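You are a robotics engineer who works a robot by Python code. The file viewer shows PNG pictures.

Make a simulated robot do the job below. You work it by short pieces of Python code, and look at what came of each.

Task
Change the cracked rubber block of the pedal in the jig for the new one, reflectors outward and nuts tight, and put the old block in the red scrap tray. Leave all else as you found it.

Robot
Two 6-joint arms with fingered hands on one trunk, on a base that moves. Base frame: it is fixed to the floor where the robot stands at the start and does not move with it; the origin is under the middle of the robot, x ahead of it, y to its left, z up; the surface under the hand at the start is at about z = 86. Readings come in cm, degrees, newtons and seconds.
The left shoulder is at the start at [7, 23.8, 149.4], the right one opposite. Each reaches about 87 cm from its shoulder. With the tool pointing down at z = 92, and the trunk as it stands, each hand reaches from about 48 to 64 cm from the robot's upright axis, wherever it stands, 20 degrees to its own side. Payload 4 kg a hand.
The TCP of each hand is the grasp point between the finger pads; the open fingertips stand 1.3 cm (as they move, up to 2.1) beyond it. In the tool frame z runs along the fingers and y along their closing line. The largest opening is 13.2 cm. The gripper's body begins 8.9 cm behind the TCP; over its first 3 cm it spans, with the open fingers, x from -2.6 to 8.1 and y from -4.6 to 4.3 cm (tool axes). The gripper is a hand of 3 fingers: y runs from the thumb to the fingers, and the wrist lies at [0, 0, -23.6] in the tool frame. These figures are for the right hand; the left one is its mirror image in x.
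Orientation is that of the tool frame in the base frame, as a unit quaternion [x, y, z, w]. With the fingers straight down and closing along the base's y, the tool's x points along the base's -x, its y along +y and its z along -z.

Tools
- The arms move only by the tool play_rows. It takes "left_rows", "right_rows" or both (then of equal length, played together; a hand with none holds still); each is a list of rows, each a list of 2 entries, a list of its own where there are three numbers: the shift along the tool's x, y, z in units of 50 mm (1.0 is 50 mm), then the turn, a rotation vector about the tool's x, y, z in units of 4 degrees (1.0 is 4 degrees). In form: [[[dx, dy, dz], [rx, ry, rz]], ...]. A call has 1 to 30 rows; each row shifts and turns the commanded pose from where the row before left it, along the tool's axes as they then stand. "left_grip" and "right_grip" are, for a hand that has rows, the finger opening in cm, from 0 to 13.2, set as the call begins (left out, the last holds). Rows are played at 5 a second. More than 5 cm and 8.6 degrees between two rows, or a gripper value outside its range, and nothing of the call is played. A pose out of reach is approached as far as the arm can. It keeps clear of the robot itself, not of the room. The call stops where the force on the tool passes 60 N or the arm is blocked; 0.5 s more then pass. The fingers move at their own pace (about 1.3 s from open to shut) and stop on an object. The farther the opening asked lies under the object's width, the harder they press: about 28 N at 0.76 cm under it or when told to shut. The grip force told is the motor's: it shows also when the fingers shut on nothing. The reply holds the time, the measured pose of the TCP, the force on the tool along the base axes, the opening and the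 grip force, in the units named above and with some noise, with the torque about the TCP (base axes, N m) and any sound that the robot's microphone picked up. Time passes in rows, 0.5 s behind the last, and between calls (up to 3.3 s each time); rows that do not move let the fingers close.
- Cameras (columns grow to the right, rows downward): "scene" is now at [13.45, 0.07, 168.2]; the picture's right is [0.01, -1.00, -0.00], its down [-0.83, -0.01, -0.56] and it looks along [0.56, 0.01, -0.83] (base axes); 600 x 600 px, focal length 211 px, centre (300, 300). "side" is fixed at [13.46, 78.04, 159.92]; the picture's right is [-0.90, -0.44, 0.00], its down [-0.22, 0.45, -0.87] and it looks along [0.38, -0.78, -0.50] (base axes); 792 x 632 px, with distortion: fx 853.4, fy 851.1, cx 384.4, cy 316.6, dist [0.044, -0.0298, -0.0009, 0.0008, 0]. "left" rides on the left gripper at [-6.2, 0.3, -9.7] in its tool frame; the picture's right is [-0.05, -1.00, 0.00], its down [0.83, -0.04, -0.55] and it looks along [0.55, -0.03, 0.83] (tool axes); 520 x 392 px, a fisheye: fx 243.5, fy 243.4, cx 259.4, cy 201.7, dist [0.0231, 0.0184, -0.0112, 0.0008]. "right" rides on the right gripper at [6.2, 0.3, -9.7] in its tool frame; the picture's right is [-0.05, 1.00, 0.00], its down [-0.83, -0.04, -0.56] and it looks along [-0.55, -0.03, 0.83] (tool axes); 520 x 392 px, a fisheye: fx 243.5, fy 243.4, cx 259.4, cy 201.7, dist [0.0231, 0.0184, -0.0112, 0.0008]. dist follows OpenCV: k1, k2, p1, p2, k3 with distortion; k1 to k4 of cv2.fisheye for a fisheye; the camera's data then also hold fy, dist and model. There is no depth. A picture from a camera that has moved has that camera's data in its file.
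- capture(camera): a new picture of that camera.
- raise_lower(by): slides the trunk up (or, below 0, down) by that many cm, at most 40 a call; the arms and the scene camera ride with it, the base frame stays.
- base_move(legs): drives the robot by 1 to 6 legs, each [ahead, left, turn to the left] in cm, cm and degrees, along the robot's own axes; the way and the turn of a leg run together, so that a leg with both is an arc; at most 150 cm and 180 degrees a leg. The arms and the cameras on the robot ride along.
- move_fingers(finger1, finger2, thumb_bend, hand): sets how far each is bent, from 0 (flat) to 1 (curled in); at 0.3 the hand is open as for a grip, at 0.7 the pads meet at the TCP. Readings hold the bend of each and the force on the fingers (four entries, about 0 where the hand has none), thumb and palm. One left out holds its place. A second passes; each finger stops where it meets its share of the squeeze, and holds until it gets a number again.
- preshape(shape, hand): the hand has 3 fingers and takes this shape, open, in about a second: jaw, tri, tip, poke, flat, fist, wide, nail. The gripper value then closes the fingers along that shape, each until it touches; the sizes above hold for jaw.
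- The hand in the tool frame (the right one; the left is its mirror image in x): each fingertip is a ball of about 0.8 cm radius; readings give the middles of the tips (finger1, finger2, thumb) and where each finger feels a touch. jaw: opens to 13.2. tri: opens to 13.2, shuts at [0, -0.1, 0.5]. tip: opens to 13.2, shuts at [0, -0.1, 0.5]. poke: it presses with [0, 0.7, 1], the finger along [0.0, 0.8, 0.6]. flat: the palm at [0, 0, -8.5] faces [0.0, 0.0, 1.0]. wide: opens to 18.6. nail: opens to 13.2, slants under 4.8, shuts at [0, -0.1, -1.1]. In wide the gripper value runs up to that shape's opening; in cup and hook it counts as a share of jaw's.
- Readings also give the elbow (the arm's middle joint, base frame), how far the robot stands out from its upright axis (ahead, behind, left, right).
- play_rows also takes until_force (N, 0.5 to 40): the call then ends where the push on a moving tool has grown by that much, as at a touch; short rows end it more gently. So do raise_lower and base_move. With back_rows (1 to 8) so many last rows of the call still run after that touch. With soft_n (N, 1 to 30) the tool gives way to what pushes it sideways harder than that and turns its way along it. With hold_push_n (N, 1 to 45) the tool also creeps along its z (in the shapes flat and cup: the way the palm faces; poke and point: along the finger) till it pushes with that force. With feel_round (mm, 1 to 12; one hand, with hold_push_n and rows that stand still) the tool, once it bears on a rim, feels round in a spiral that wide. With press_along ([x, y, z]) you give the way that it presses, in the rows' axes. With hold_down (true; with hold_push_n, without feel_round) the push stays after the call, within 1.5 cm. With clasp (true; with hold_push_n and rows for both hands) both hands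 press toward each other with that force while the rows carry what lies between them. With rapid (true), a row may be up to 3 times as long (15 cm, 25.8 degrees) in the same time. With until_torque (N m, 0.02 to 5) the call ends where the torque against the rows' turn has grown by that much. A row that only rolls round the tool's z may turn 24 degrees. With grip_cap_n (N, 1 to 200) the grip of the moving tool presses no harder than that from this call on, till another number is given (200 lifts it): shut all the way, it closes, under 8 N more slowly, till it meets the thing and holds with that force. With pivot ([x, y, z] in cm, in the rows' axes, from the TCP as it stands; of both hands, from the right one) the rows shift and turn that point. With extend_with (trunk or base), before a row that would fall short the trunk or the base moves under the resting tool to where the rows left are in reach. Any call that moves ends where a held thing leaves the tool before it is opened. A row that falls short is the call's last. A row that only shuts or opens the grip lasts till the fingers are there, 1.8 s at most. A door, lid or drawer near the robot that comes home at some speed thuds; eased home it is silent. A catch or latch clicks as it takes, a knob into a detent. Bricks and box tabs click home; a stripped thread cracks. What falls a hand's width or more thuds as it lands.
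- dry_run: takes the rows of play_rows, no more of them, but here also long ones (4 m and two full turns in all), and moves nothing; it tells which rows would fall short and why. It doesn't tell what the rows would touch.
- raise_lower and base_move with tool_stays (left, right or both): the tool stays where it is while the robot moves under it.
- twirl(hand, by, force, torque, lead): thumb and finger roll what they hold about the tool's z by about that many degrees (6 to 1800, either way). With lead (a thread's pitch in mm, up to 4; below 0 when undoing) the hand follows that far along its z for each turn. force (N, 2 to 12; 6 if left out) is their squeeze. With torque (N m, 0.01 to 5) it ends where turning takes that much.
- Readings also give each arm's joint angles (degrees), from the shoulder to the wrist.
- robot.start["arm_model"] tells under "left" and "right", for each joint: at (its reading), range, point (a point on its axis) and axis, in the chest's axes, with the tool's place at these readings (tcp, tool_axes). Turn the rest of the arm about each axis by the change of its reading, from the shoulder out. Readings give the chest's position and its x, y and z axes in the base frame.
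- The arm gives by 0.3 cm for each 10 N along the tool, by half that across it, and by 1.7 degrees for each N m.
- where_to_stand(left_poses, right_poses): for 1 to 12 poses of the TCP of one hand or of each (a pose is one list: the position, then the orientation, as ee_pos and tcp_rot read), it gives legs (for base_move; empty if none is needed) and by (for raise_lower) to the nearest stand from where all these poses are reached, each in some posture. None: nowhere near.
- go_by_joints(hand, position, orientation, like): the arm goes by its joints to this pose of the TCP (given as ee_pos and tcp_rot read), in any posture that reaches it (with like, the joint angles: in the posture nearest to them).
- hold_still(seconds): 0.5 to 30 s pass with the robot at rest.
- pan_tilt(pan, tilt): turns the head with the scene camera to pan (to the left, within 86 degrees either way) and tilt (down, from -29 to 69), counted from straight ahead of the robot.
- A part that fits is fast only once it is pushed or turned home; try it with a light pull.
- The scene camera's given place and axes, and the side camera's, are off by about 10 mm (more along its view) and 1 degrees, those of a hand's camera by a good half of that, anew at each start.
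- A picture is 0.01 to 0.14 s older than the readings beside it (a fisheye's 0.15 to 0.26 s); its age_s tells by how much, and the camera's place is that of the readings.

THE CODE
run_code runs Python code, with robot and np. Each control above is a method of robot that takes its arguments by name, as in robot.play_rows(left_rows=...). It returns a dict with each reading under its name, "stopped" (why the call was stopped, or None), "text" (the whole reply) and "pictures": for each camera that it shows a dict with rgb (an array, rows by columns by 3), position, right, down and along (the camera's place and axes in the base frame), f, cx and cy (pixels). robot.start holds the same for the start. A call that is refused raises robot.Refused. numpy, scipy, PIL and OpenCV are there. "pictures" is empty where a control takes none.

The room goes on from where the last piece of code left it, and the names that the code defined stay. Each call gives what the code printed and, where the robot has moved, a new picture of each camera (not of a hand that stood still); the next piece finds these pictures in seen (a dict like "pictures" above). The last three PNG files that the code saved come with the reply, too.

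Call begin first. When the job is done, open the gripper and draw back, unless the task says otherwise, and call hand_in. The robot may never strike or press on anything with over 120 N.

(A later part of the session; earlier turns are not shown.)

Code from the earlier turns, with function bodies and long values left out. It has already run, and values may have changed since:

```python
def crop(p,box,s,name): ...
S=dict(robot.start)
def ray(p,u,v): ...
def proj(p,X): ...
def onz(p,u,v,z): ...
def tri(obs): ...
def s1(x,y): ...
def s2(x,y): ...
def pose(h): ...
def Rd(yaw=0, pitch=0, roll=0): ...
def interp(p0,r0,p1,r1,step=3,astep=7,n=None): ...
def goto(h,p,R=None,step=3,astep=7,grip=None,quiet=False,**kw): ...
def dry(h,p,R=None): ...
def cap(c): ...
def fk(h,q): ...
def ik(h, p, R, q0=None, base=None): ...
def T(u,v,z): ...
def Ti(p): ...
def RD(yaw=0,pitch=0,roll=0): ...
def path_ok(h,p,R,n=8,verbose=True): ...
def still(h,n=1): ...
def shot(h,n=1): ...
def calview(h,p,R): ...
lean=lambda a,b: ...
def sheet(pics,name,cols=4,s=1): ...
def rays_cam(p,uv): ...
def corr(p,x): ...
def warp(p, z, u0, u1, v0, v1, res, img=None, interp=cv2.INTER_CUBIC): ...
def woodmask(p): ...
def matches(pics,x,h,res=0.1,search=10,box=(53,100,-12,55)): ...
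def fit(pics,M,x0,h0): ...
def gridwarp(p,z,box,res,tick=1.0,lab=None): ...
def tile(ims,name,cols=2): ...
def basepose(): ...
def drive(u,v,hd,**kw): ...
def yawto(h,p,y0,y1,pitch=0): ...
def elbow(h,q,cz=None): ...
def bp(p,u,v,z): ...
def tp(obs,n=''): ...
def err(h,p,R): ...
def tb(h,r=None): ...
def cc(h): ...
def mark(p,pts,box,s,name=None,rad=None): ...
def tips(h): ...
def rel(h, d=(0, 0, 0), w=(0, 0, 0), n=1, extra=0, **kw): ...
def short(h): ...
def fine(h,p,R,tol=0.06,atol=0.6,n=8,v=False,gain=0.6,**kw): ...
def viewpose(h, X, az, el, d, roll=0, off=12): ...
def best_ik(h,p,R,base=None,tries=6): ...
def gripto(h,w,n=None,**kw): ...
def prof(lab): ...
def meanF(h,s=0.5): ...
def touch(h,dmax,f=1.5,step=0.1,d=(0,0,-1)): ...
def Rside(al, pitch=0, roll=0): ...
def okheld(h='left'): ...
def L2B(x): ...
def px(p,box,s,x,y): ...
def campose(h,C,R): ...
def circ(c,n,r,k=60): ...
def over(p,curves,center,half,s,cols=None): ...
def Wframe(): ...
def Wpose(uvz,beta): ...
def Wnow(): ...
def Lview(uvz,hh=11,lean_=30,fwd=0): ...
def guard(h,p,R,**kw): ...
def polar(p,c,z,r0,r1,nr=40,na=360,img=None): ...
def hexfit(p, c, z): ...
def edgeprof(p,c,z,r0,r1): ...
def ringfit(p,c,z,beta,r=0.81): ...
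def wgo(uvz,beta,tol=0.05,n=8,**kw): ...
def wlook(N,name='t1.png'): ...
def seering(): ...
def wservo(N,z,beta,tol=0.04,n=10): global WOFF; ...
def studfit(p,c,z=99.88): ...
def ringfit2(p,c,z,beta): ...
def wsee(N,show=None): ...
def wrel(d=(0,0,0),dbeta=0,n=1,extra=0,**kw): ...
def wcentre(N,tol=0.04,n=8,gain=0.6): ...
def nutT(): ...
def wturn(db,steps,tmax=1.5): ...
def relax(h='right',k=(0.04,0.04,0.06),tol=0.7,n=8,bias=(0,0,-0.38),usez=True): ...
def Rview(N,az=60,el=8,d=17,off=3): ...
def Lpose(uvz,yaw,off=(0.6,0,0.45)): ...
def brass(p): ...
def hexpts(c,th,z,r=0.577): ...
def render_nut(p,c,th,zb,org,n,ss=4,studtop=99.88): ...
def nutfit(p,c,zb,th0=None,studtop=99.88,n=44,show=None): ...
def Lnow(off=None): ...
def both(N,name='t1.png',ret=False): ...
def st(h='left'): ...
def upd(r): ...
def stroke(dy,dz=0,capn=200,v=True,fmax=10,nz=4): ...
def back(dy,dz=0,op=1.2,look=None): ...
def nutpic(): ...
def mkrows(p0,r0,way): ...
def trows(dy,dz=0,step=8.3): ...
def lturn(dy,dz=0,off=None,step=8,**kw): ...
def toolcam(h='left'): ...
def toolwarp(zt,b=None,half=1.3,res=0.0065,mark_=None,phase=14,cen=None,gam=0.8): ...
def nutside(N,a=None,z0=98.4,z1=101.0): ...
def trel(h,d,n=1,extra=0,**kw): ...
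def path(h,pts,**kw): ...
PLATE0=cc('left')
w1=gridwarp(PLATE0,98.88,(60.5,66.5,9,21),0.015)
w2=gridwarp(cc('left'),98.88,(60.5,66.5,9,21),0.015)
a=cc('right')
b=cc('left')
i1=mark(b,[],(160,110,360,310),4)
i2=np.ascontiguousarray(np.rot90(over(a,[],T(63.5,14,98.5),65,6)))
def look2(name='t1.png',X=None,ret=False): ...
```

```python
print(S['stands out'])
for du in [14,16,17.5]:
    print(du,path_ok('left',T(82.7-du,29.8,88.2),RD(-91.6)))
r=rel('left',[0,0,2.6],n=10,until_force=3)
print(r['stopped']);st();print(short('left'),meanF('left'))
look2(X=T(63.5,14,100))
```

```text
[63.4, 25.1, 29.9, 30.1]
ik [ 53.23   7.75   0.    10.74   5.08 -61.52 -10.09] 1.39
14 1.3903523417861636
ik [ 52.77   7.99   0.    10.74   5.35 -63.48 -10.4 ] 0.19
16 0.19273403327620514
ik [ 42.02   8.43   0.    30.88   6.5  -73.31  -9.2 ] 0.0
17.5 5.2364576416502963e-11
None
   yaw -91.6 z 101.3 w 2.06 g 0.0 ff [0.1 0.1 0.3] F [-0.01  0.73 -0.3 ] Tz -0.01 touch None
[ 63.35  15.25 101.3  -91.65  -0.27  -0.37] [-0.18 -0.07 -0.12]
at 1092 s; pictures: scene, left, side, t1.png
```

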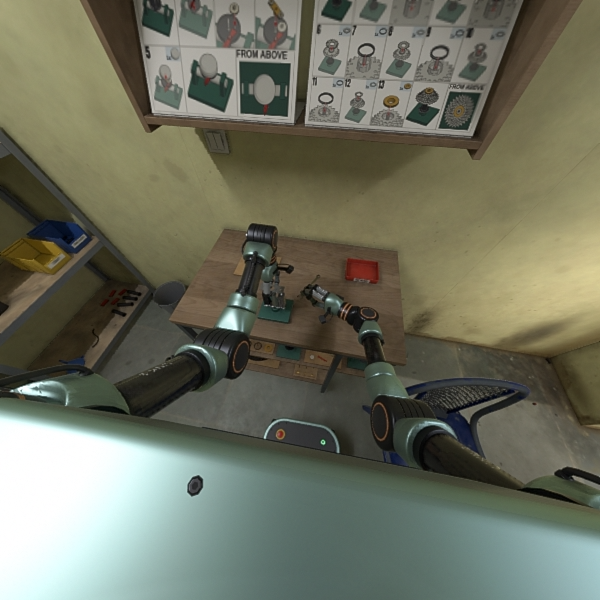

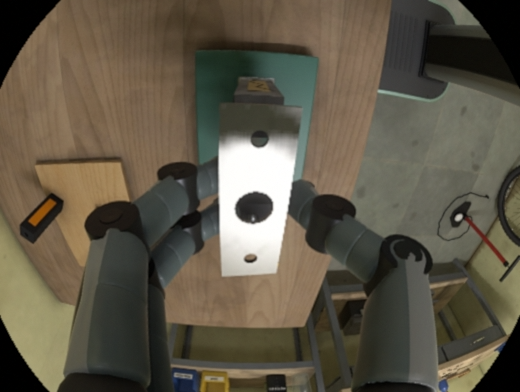

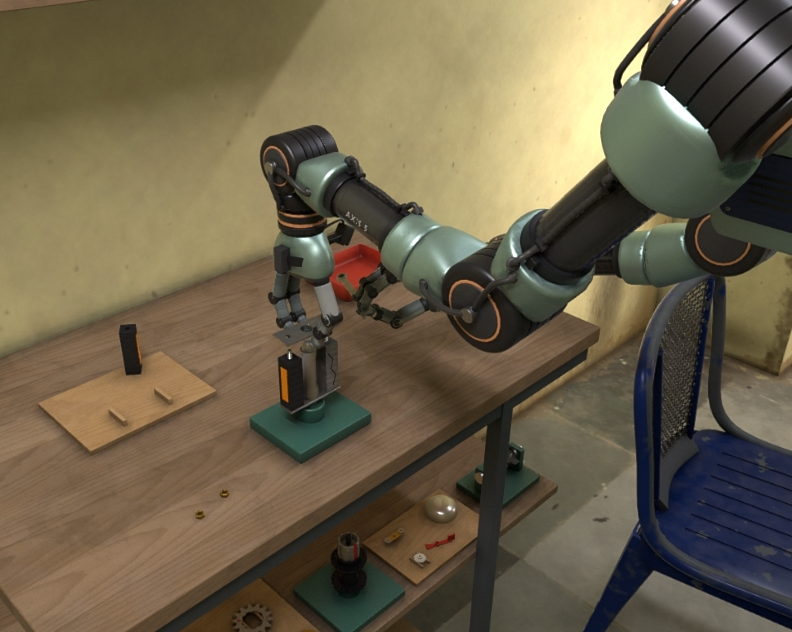

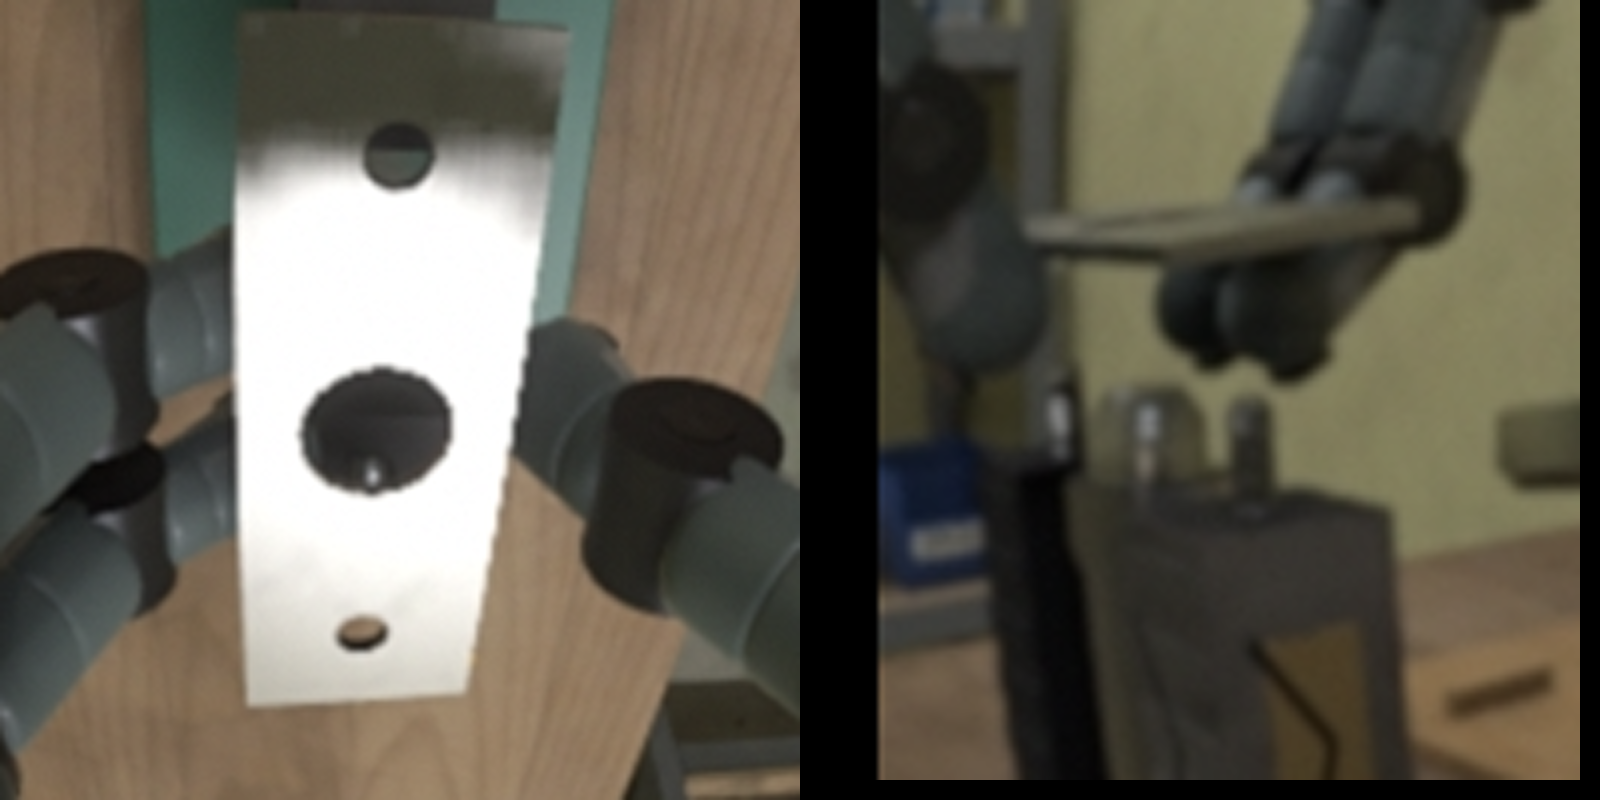

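```python
Rp=RD(-91.6)
r=path('left',[(T(63.4,15.25,102.8),Rp,0.8),(T(66.7,29.8,102.8),Rp,2.2),(T(66.7,29.8,95),Rp,2.0)])
p1=mark(cc('left'),[],(160,100,360,300),3)
r=upd(robot.raise_lower(by=-4));print(r['stopped'],short('left'),short('right'))
drive(21.7,-3,0)
print(short('left'),short('right'));st()
b=cc('left')
tile([p1,mark(b,[],(160,100,360,300),3),gridwarp(b,87.9,(78,87,22,38),0.027)],'t1.png',3)
```

```text
None [ 66.91  29.64  91.11 -91.65   0.23   0.12] [ 64.77   3.03  96.3  -27.07  -0.41  82.14]
base [21.38 -2.9   0.1 ] None chest [20.31, -9.18, 141.47]
[ 82.75  29.69  91.   -91.64   0.16   0.03] [ 80.66   2.9   96.28 -26.99  -0.43  81.96]
   yaw -91.6 z 91.0 w 2.25 g 0.1 ff [0.1 0.1 0.2] F [ 0.77  0.23 -0.4 ] Tz -0.01 touch None
at 1102 s; pictures: scene, right, left, side, t1.png
```

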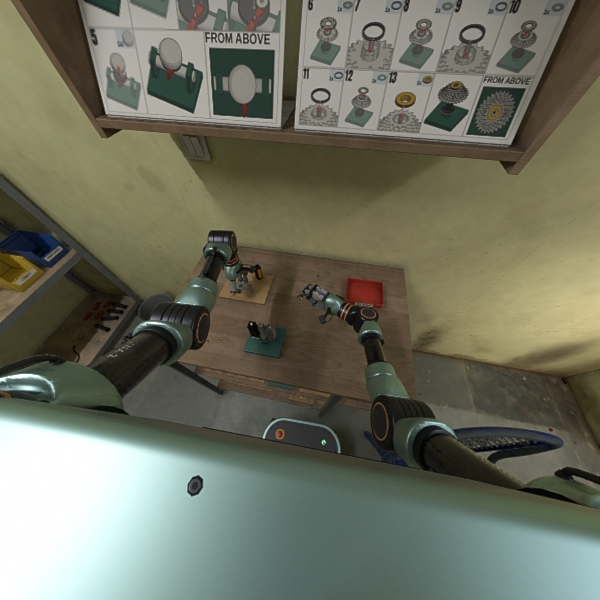

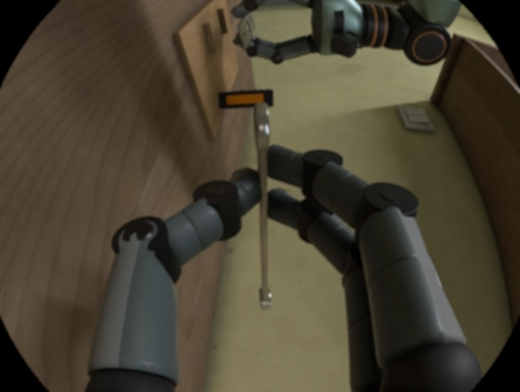

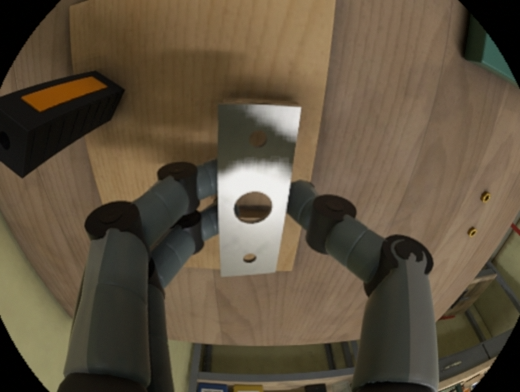

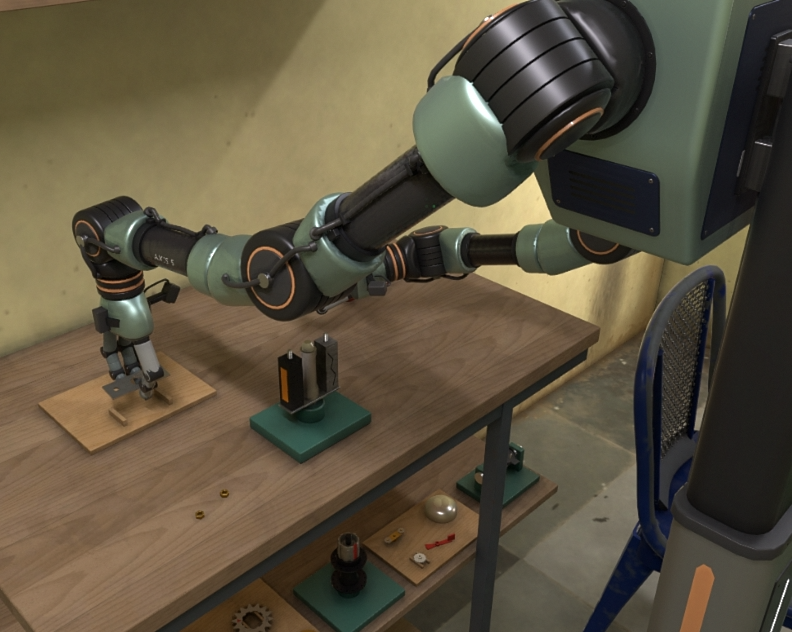

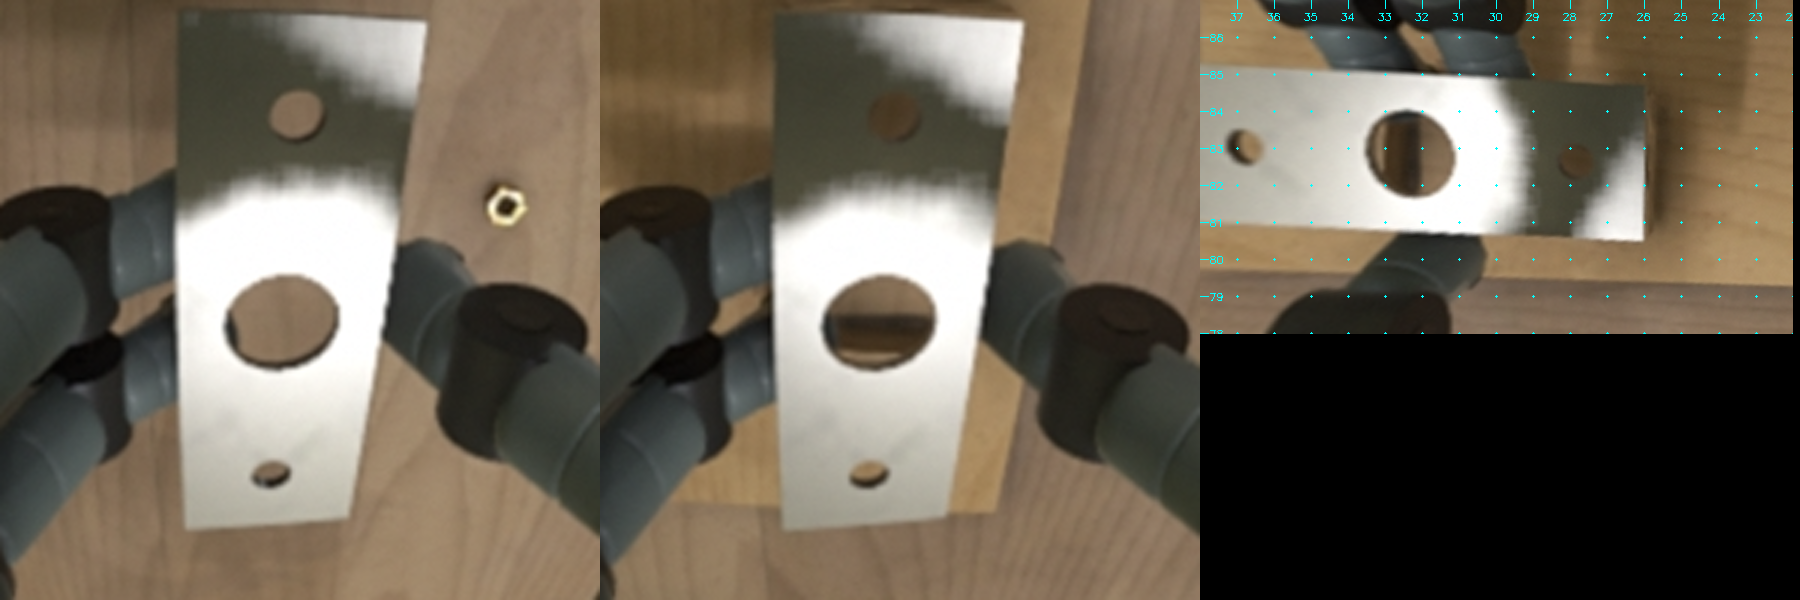

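```python
guard('left',T(82.72,29.55,88.9),Rp,step=0.7,quiet=True,until_force=3)
touch('left',1.0,1.3,0.1)
rel('left',[0,0,0.15],n=1)
print(short('left'))
for w_ in [2.7,3.1,3.5,4.6]:
    gripto('left',w_,3);st()
PLP=(short('left').copy(),basepose(),S['chest position'])
b=cc('left');a=cc('right')
tile([mark(b,[],(160,100,360,300),3),gridwarp(b,88.15,(78,87,22,38),0.027),np.ascontiguousarray(np.rot90(over(a,[],T(82.7,29.7,88),50,6)))],'t1.png',3)
```

```text
touch [82.6  29.46 88.38] F [ 0.25 -0.22 -0.4 ] stopped in row 9 (left hand): the force on the tool changed by as much as was asked; the commanded pose now lies on the row's line, as far along as the tool got
[ 82.85  29.35  88.46 -91.65   0.23   0.12]
   yaw -91.6 z 88.44 w 2.88 g 0.0 ff [0.1 0.2 0.1] F [-0.83 -1.4   0.2 ] Tz 0.02 touch None
   yaw -91.6 z 88.44 w 3.21 g 0.0 ff [0.  0.1 0.1] F [ 0.3   0.72 -0.9 ] Tz -0.02 touch None
   yaw -91.6 z 88.45 w 3.57 g 0.0 ff [0.1 0.  0.1] F [-0.13  1.11  0.4 ] Tz -0.02 touch None
   yaw -91.6 z 88.45 w 4.65 g 0.1 ff [0. 0. 0.] F [-0.18  0.26 -1.1 ] Tz 0.01 touch None
at 1110 s; pictures: scene, left, side, t1.png
```

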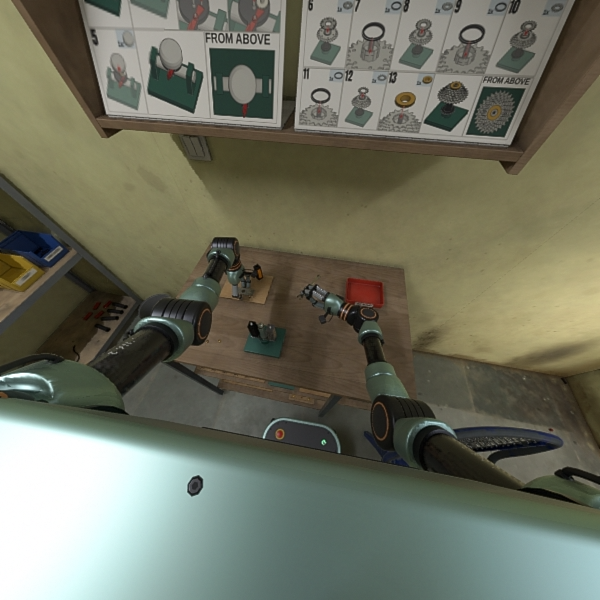

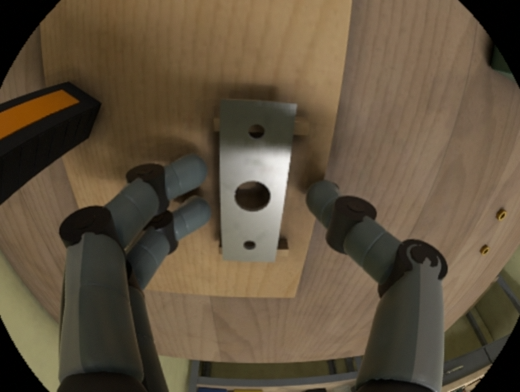

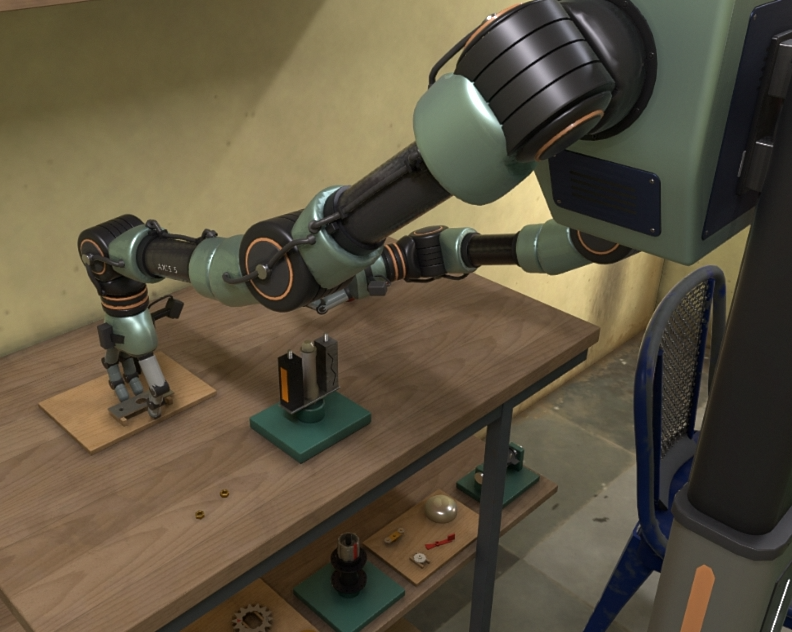

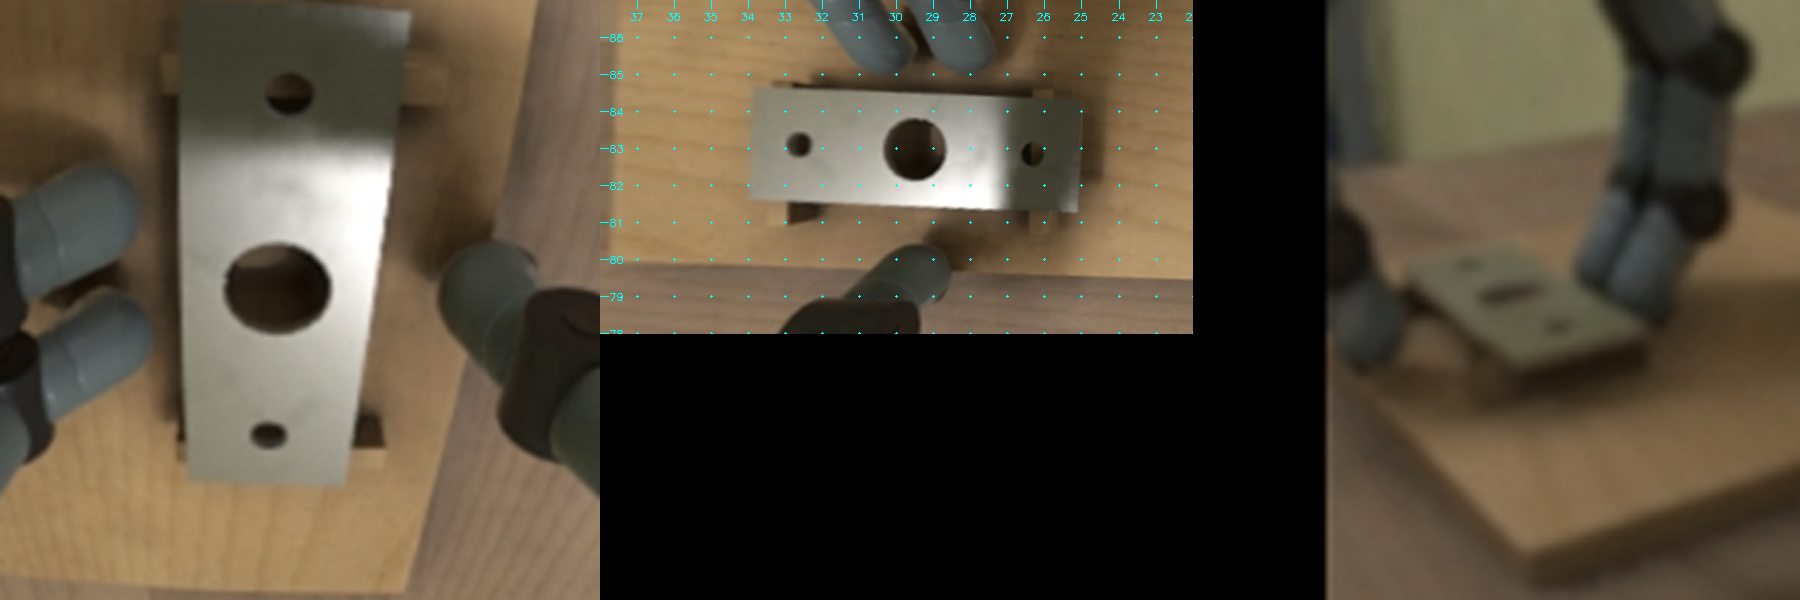

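```python
rel('left',[0,0,4],n=3)
guard('left',T(83.5,29.5,100),RD(-91.6),quiet=True)
upd(robot.hold_still(seconds=.5));b1=cc('left')
guard('left',T(85,23,100.5),RD(-60),quiet=True)
upd(robot.hold_still(seconds=.5));b2=cc('left');print(short('left'),S['left_joint angles'])
a=cc('right');sc=cap('scene')
NBv=[b1,b2,a]
tile([over(b1,[],T(92.3,24.7,92),60,5),over(b2,[],T(92.3,24.7,92),60,5),np.ascontiguousarray(np.rot90(over(a,[],T(92.3,24.7,91),50,6))),gridwarp(b1,94,(88,97,20,29),0.015),gridwarp(b2,94,(88,97,20,29),0.015),gridwarp(sc,88.5,(75,105,-28,2),0.05,tick=2)],'t1.png',3)
```

```text
[ 84.98  22.85 100.53 -60.25  -0.11  -0.23] [44.8, 2.2, 0.0, 57.0, 1.6, -101.8, 28.4]
at 1119 s; pictures: scene, left, side, t1.png
```

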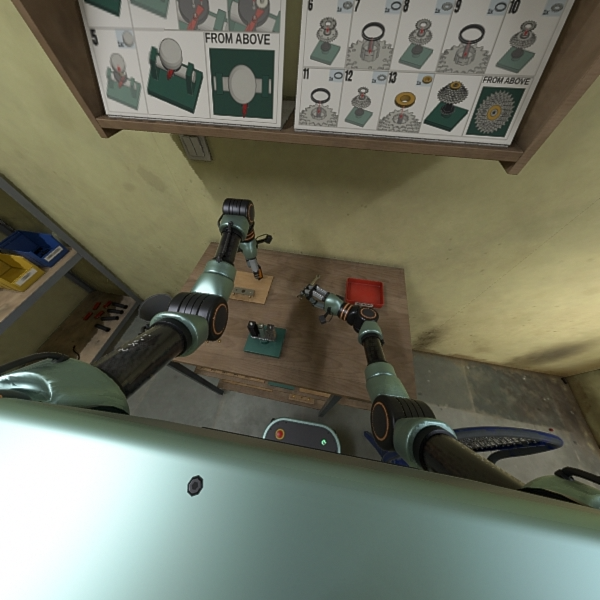

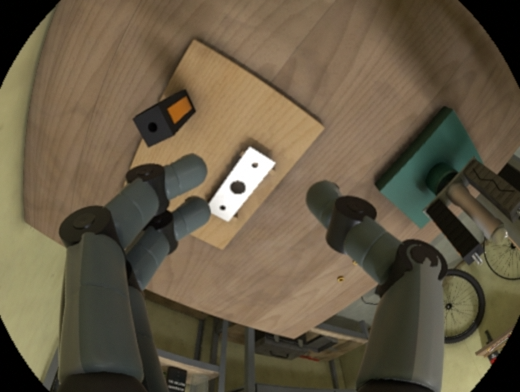

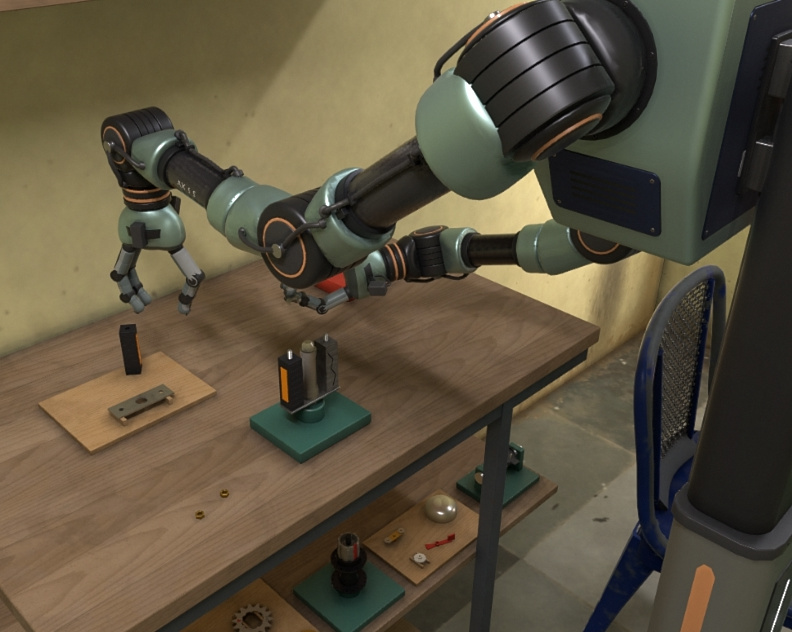

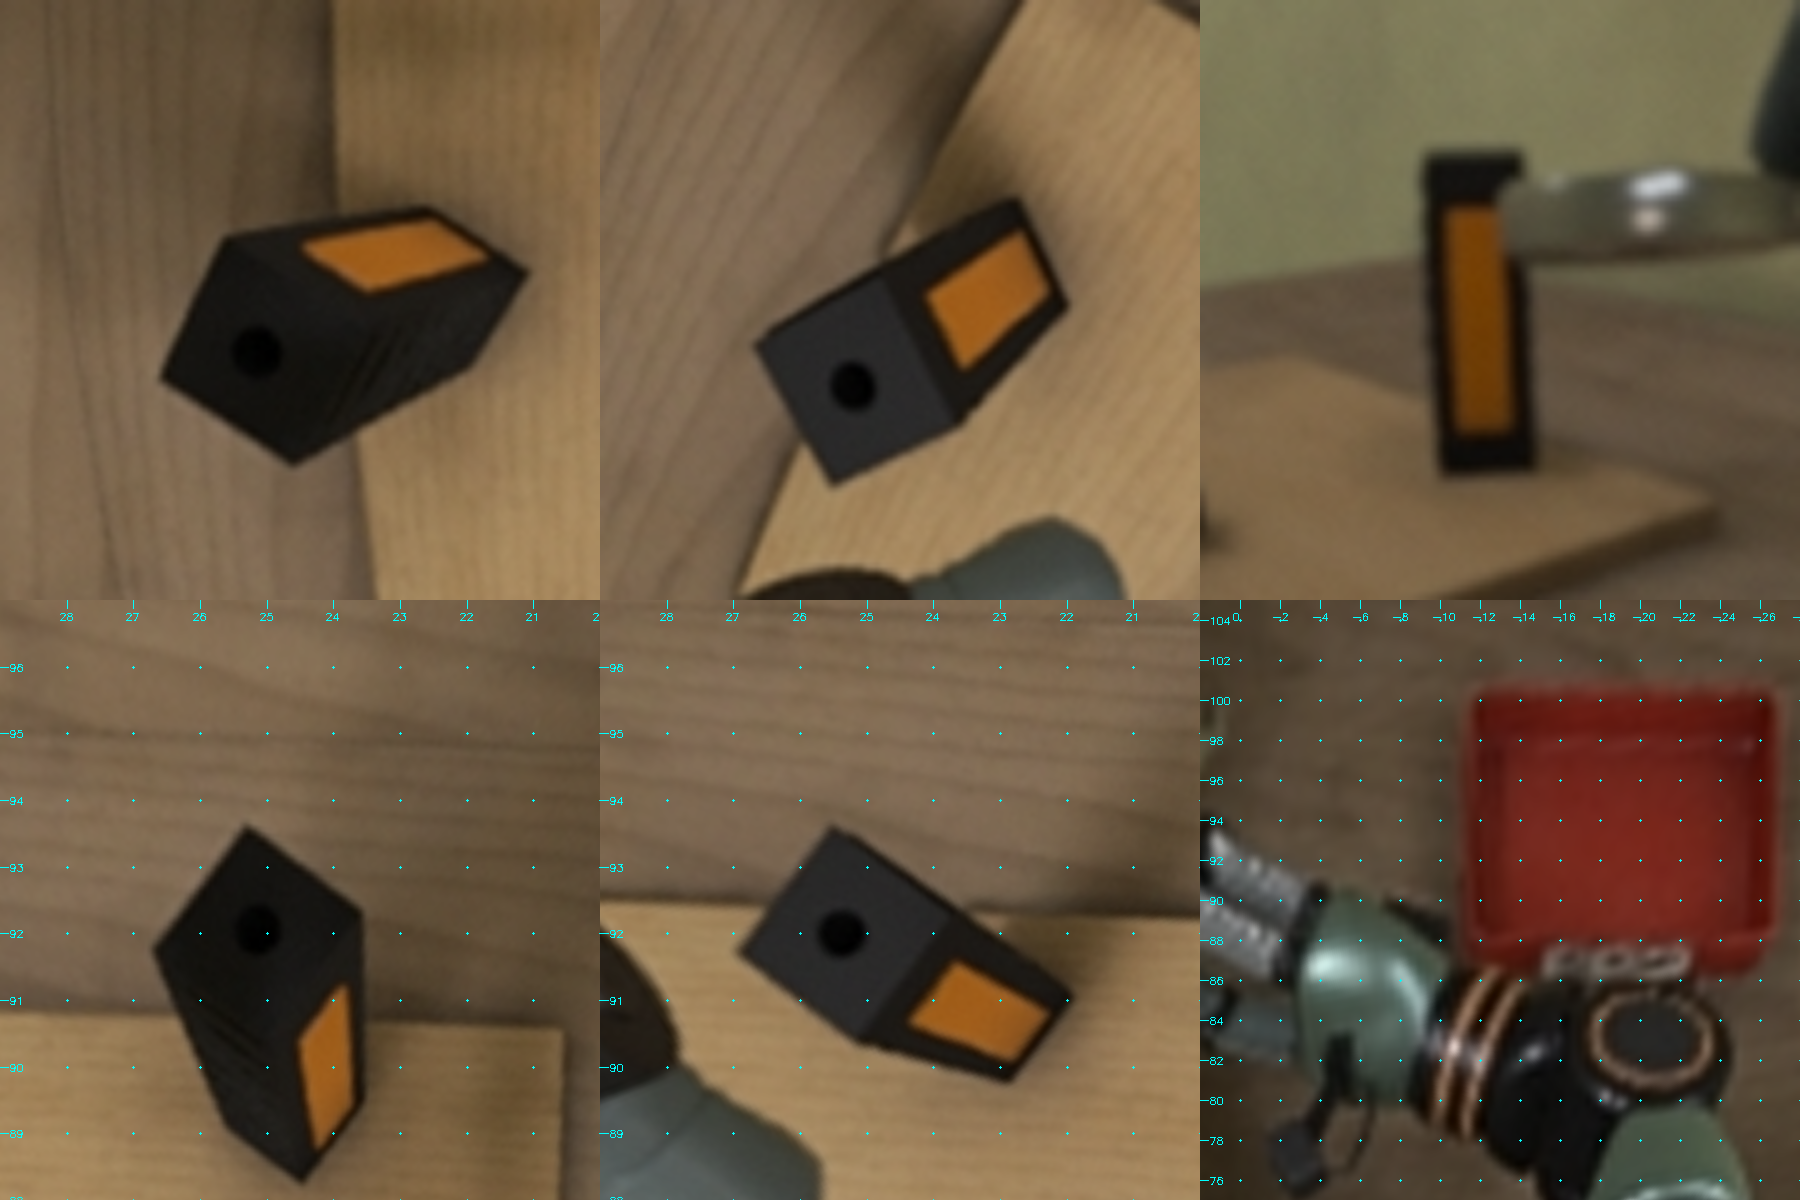

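```python
sd=cap('side')
tp([(sd,705,268),(sc,480,430)],'chair top')
tp([(sd,598,328),(sc,417,412)],'table corner')
print('elbows',Ti(S['left_elbow']),Ti(S['right_elbow']),S['right_joint angles'],S['trunk travel left (down, up)'])
crop(sc,(330,330,600,520),4,'t1.png')
for R_ in [RD(-90),lean(30,0)*RD(-90),lean(45,-20)*RD(-90)]:
    print(robot.where_to_stand(left_poses=[[*map(float,T(93,-17,92)),*map(float,R_.as_quat())]])['text'])
```

```text
chair top [ 42.83 -50.6   94.11] [4.79, 4.79]
table corner [ 49.48 -36.96  85.3 ] [1.12, 1.12]
elbows [ 53.08  22.04 121.06] [ 40.92 -21.36 112.32] [17.3, -9.5, 0.0, 54.4, 82.8, -56.6, -105.8] [-86.1, 7.9]
legs: [[0.0, -15.0, 0.0], [0.0, 0.0, -60.0]]
by: 0.0
legs: [[-7.5, 0.0, 0.0], [0.0, 0.0, -60.0]]
by: -10.0
legs: [[0.0, -7.5, 0.0], [0.0, 0.0, -15.0]]
by: -30.0
at 1119 s; pictures: scene, side, t1.png
```

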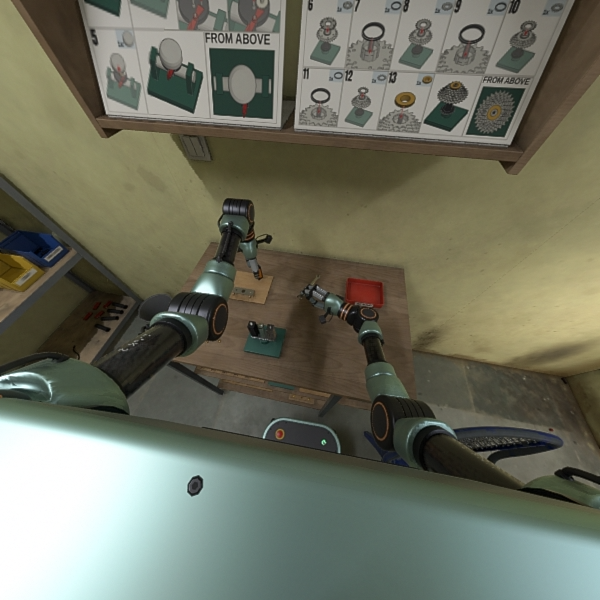

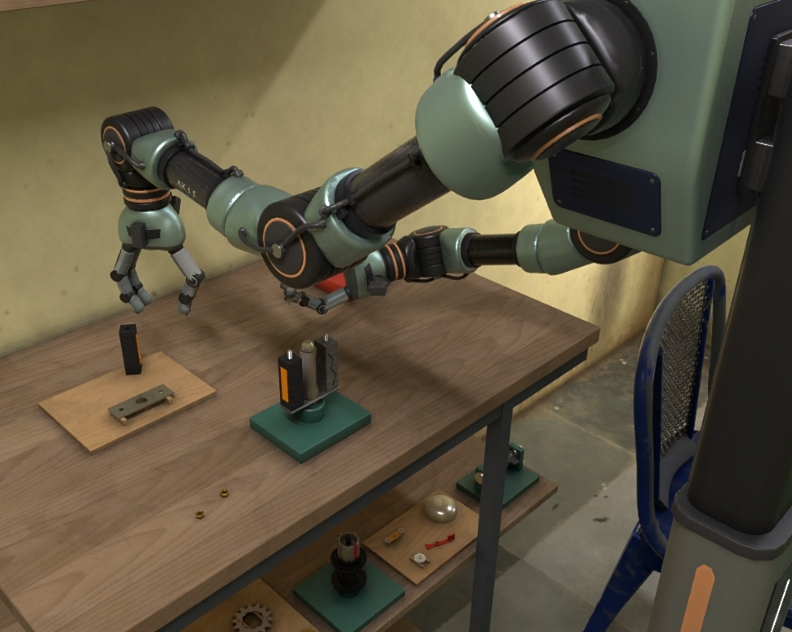

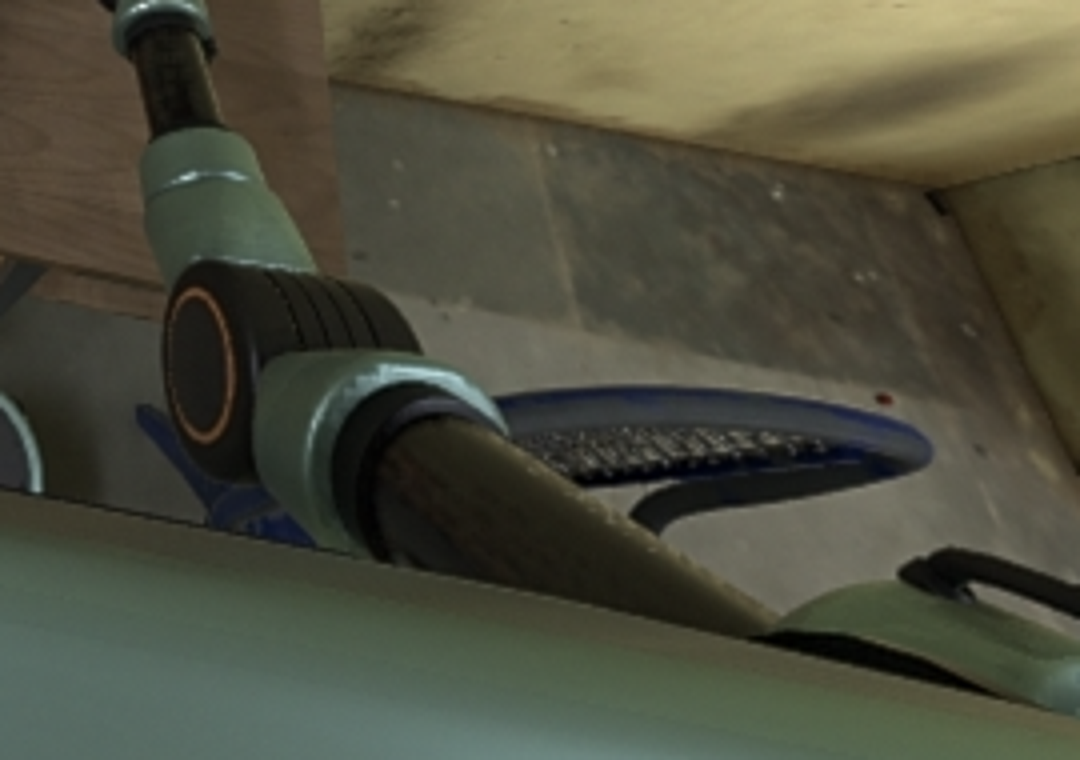

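```python
guard('left',T(79,14,102.5),RD(-91.6),quiet=True)
r=upd(robot.raise_lower(by=4));print(r['stopped'])
drive(5.74,-3,0)
print(short('left'),short('right'))
guard('left',T(63.45,12.1,104),RD(-91.6),quiet=True)
upd(robot.hold_still(seconds=.5));print(short('left'),S['left_joint angles'])
b=cc('left');a=cc('right')
g=lambda w,gam=0.6:np.clip((w/255.)**gam*255,0,255).astype(np.uint8)
tile([g(gridwarp(b,98.63,(60.5,66.5,9,21),0.015)),g(np.ascontiguousarray(np.rot90(over(a,[],T(63.5,14,95.5),100,4))))],'t1.png',2)
```

```text
None
base [ 6.   -3.53  0.  ] None chest [5.01, -4.86, 145.32]
[ 63.28  13.79 106.57 -91.71  -0.12   0.23] [ 64.96   2.59 100.47 -27.08  -0.56  82.08]
[ 63.84  12.03 103.7  -91.71  -0.19   0.13] [32.6, -11.7, 0.0, 75.2, -10.6, -107.7, 1.4]
at 1129 s; pictures: scene, right, left, side, t1.png
```

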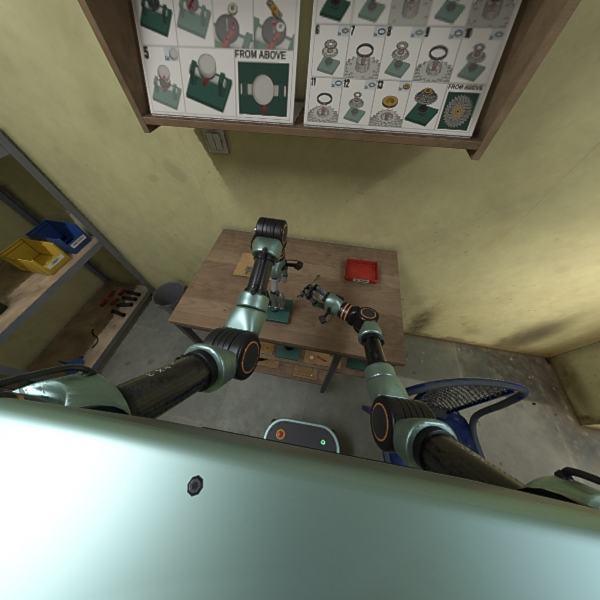

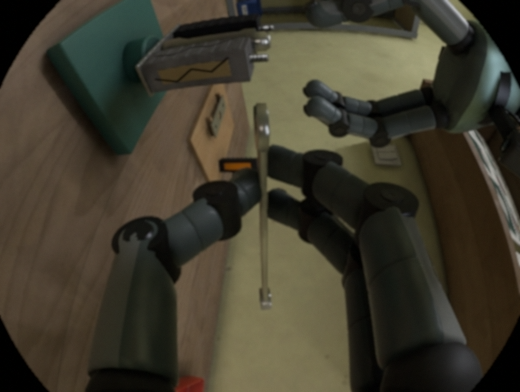

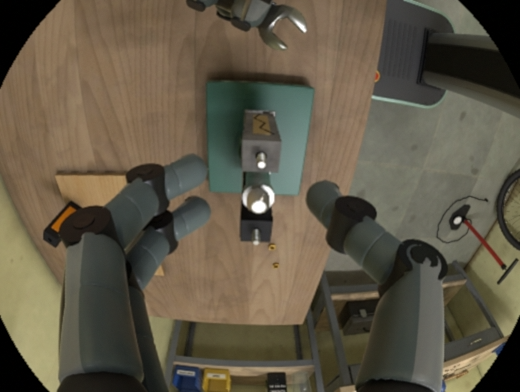

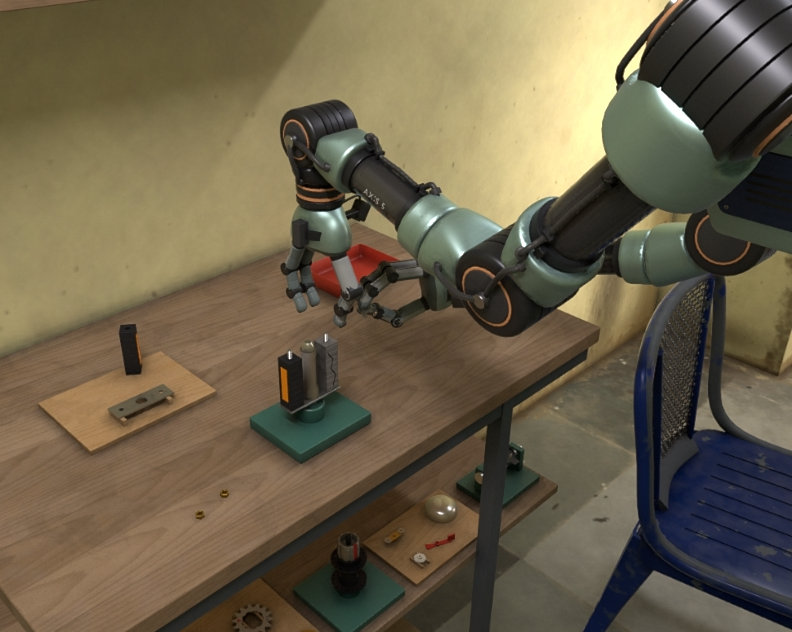

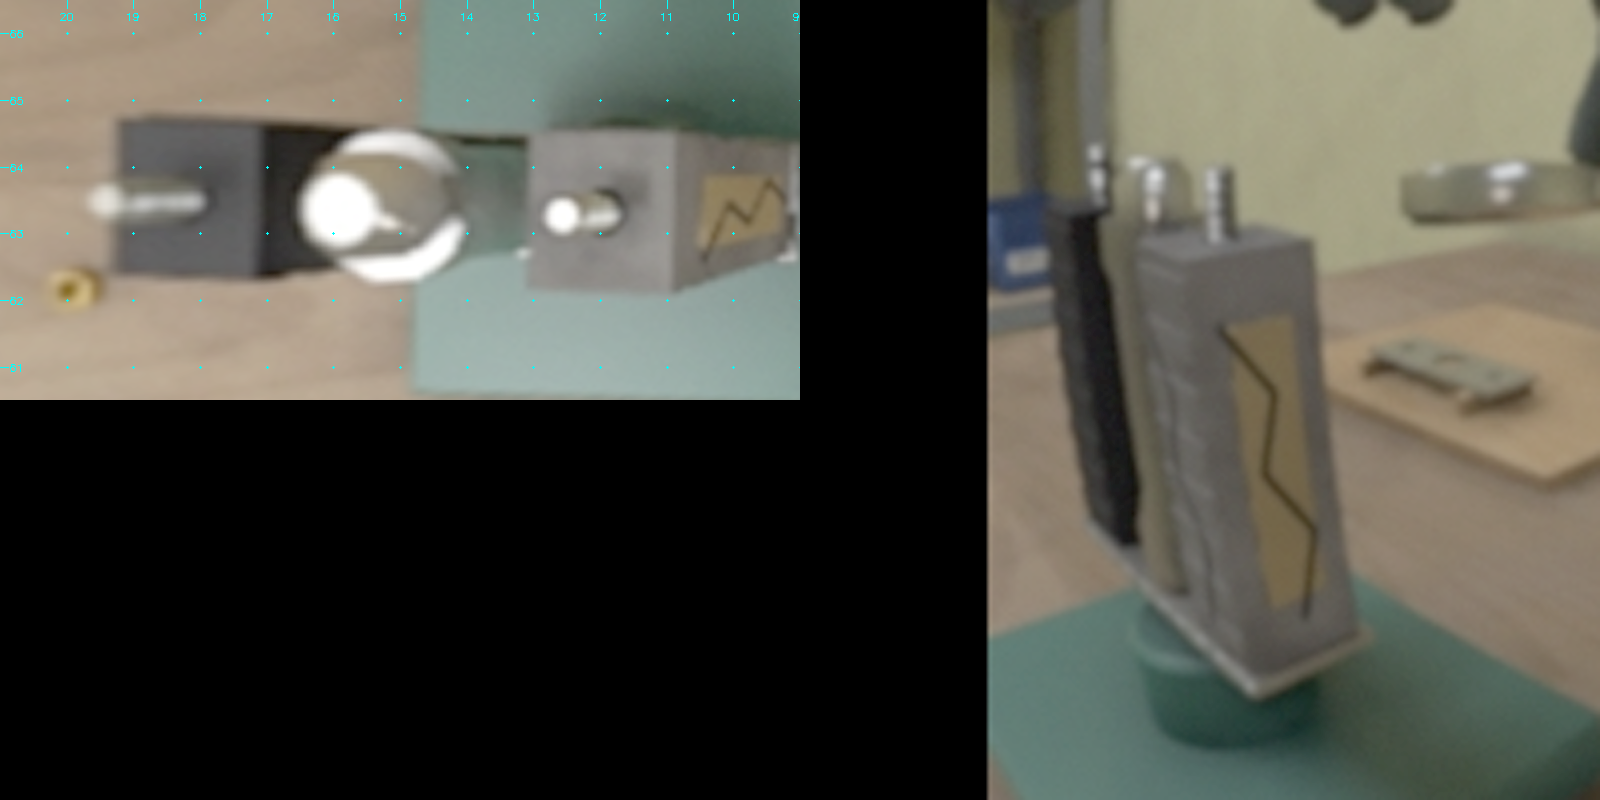

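```python
rel('left',[0,1.5,0],n=1)
drive(4.5,-6.5,0)
guard('right',*Rview([63.4,11.95,99.0],60,8,17,3),quiet=True)
print(short('left'),short('right'),S['right_joint angles'])
for z in [96,101,107]:print(z,path_ok('left',T(63.38,12.0,z),RD(-91.6)))
guard('left',T(63.38,12.0,101.8),RD(-91.6),quiet=True)
upd(robot.hold_still(seconds=.5));print(short('left'),S['left_joint angles'])
b=cc('left');a=cc('right')
tile([g(gridwarp(b,98.63,(60.5,66.5,9,21),0.015)),g(np.ascontiguousarray(np.rot90(over(a,[],T(63.5,14,97.5),100,4))))],'t1.png',2)
```

```text
base [ 4.42 -5.91  0.2 ] None chest [2.54, -7.55, 145.38]
[ 61.91  10.53 103.83 -91.71  -0.19   0.13] [ 63.41  -0.04 100.33 -27.05  -0.59  82.16] [17.2, -9.7, 0.0, 54.5, 82.6, -56.5, -105.8]
ik [ 34.63  -6.42   0.    58.29  -5.28 -93.1    1.79] 0.0
96 6.000890884514042e-14
ik [  35.04   -6.94    0.     66.62   -5.8  -101.83    1.22] 0.0
101 5.158949328570256e-11
ik [  37.46   -7.5     0.     73.59   -6.37 -111.19    0.68] 0.0
107 7.518418254705843e-12
[ 63.24  11.89 101.83 -91.71  -0.09   0.07] [34.0, -7.3, 0.0, 70.4, -6.3, -104.3, 0.8]
at 1134 s; pictures: scene, right, left, side, t1.png
```

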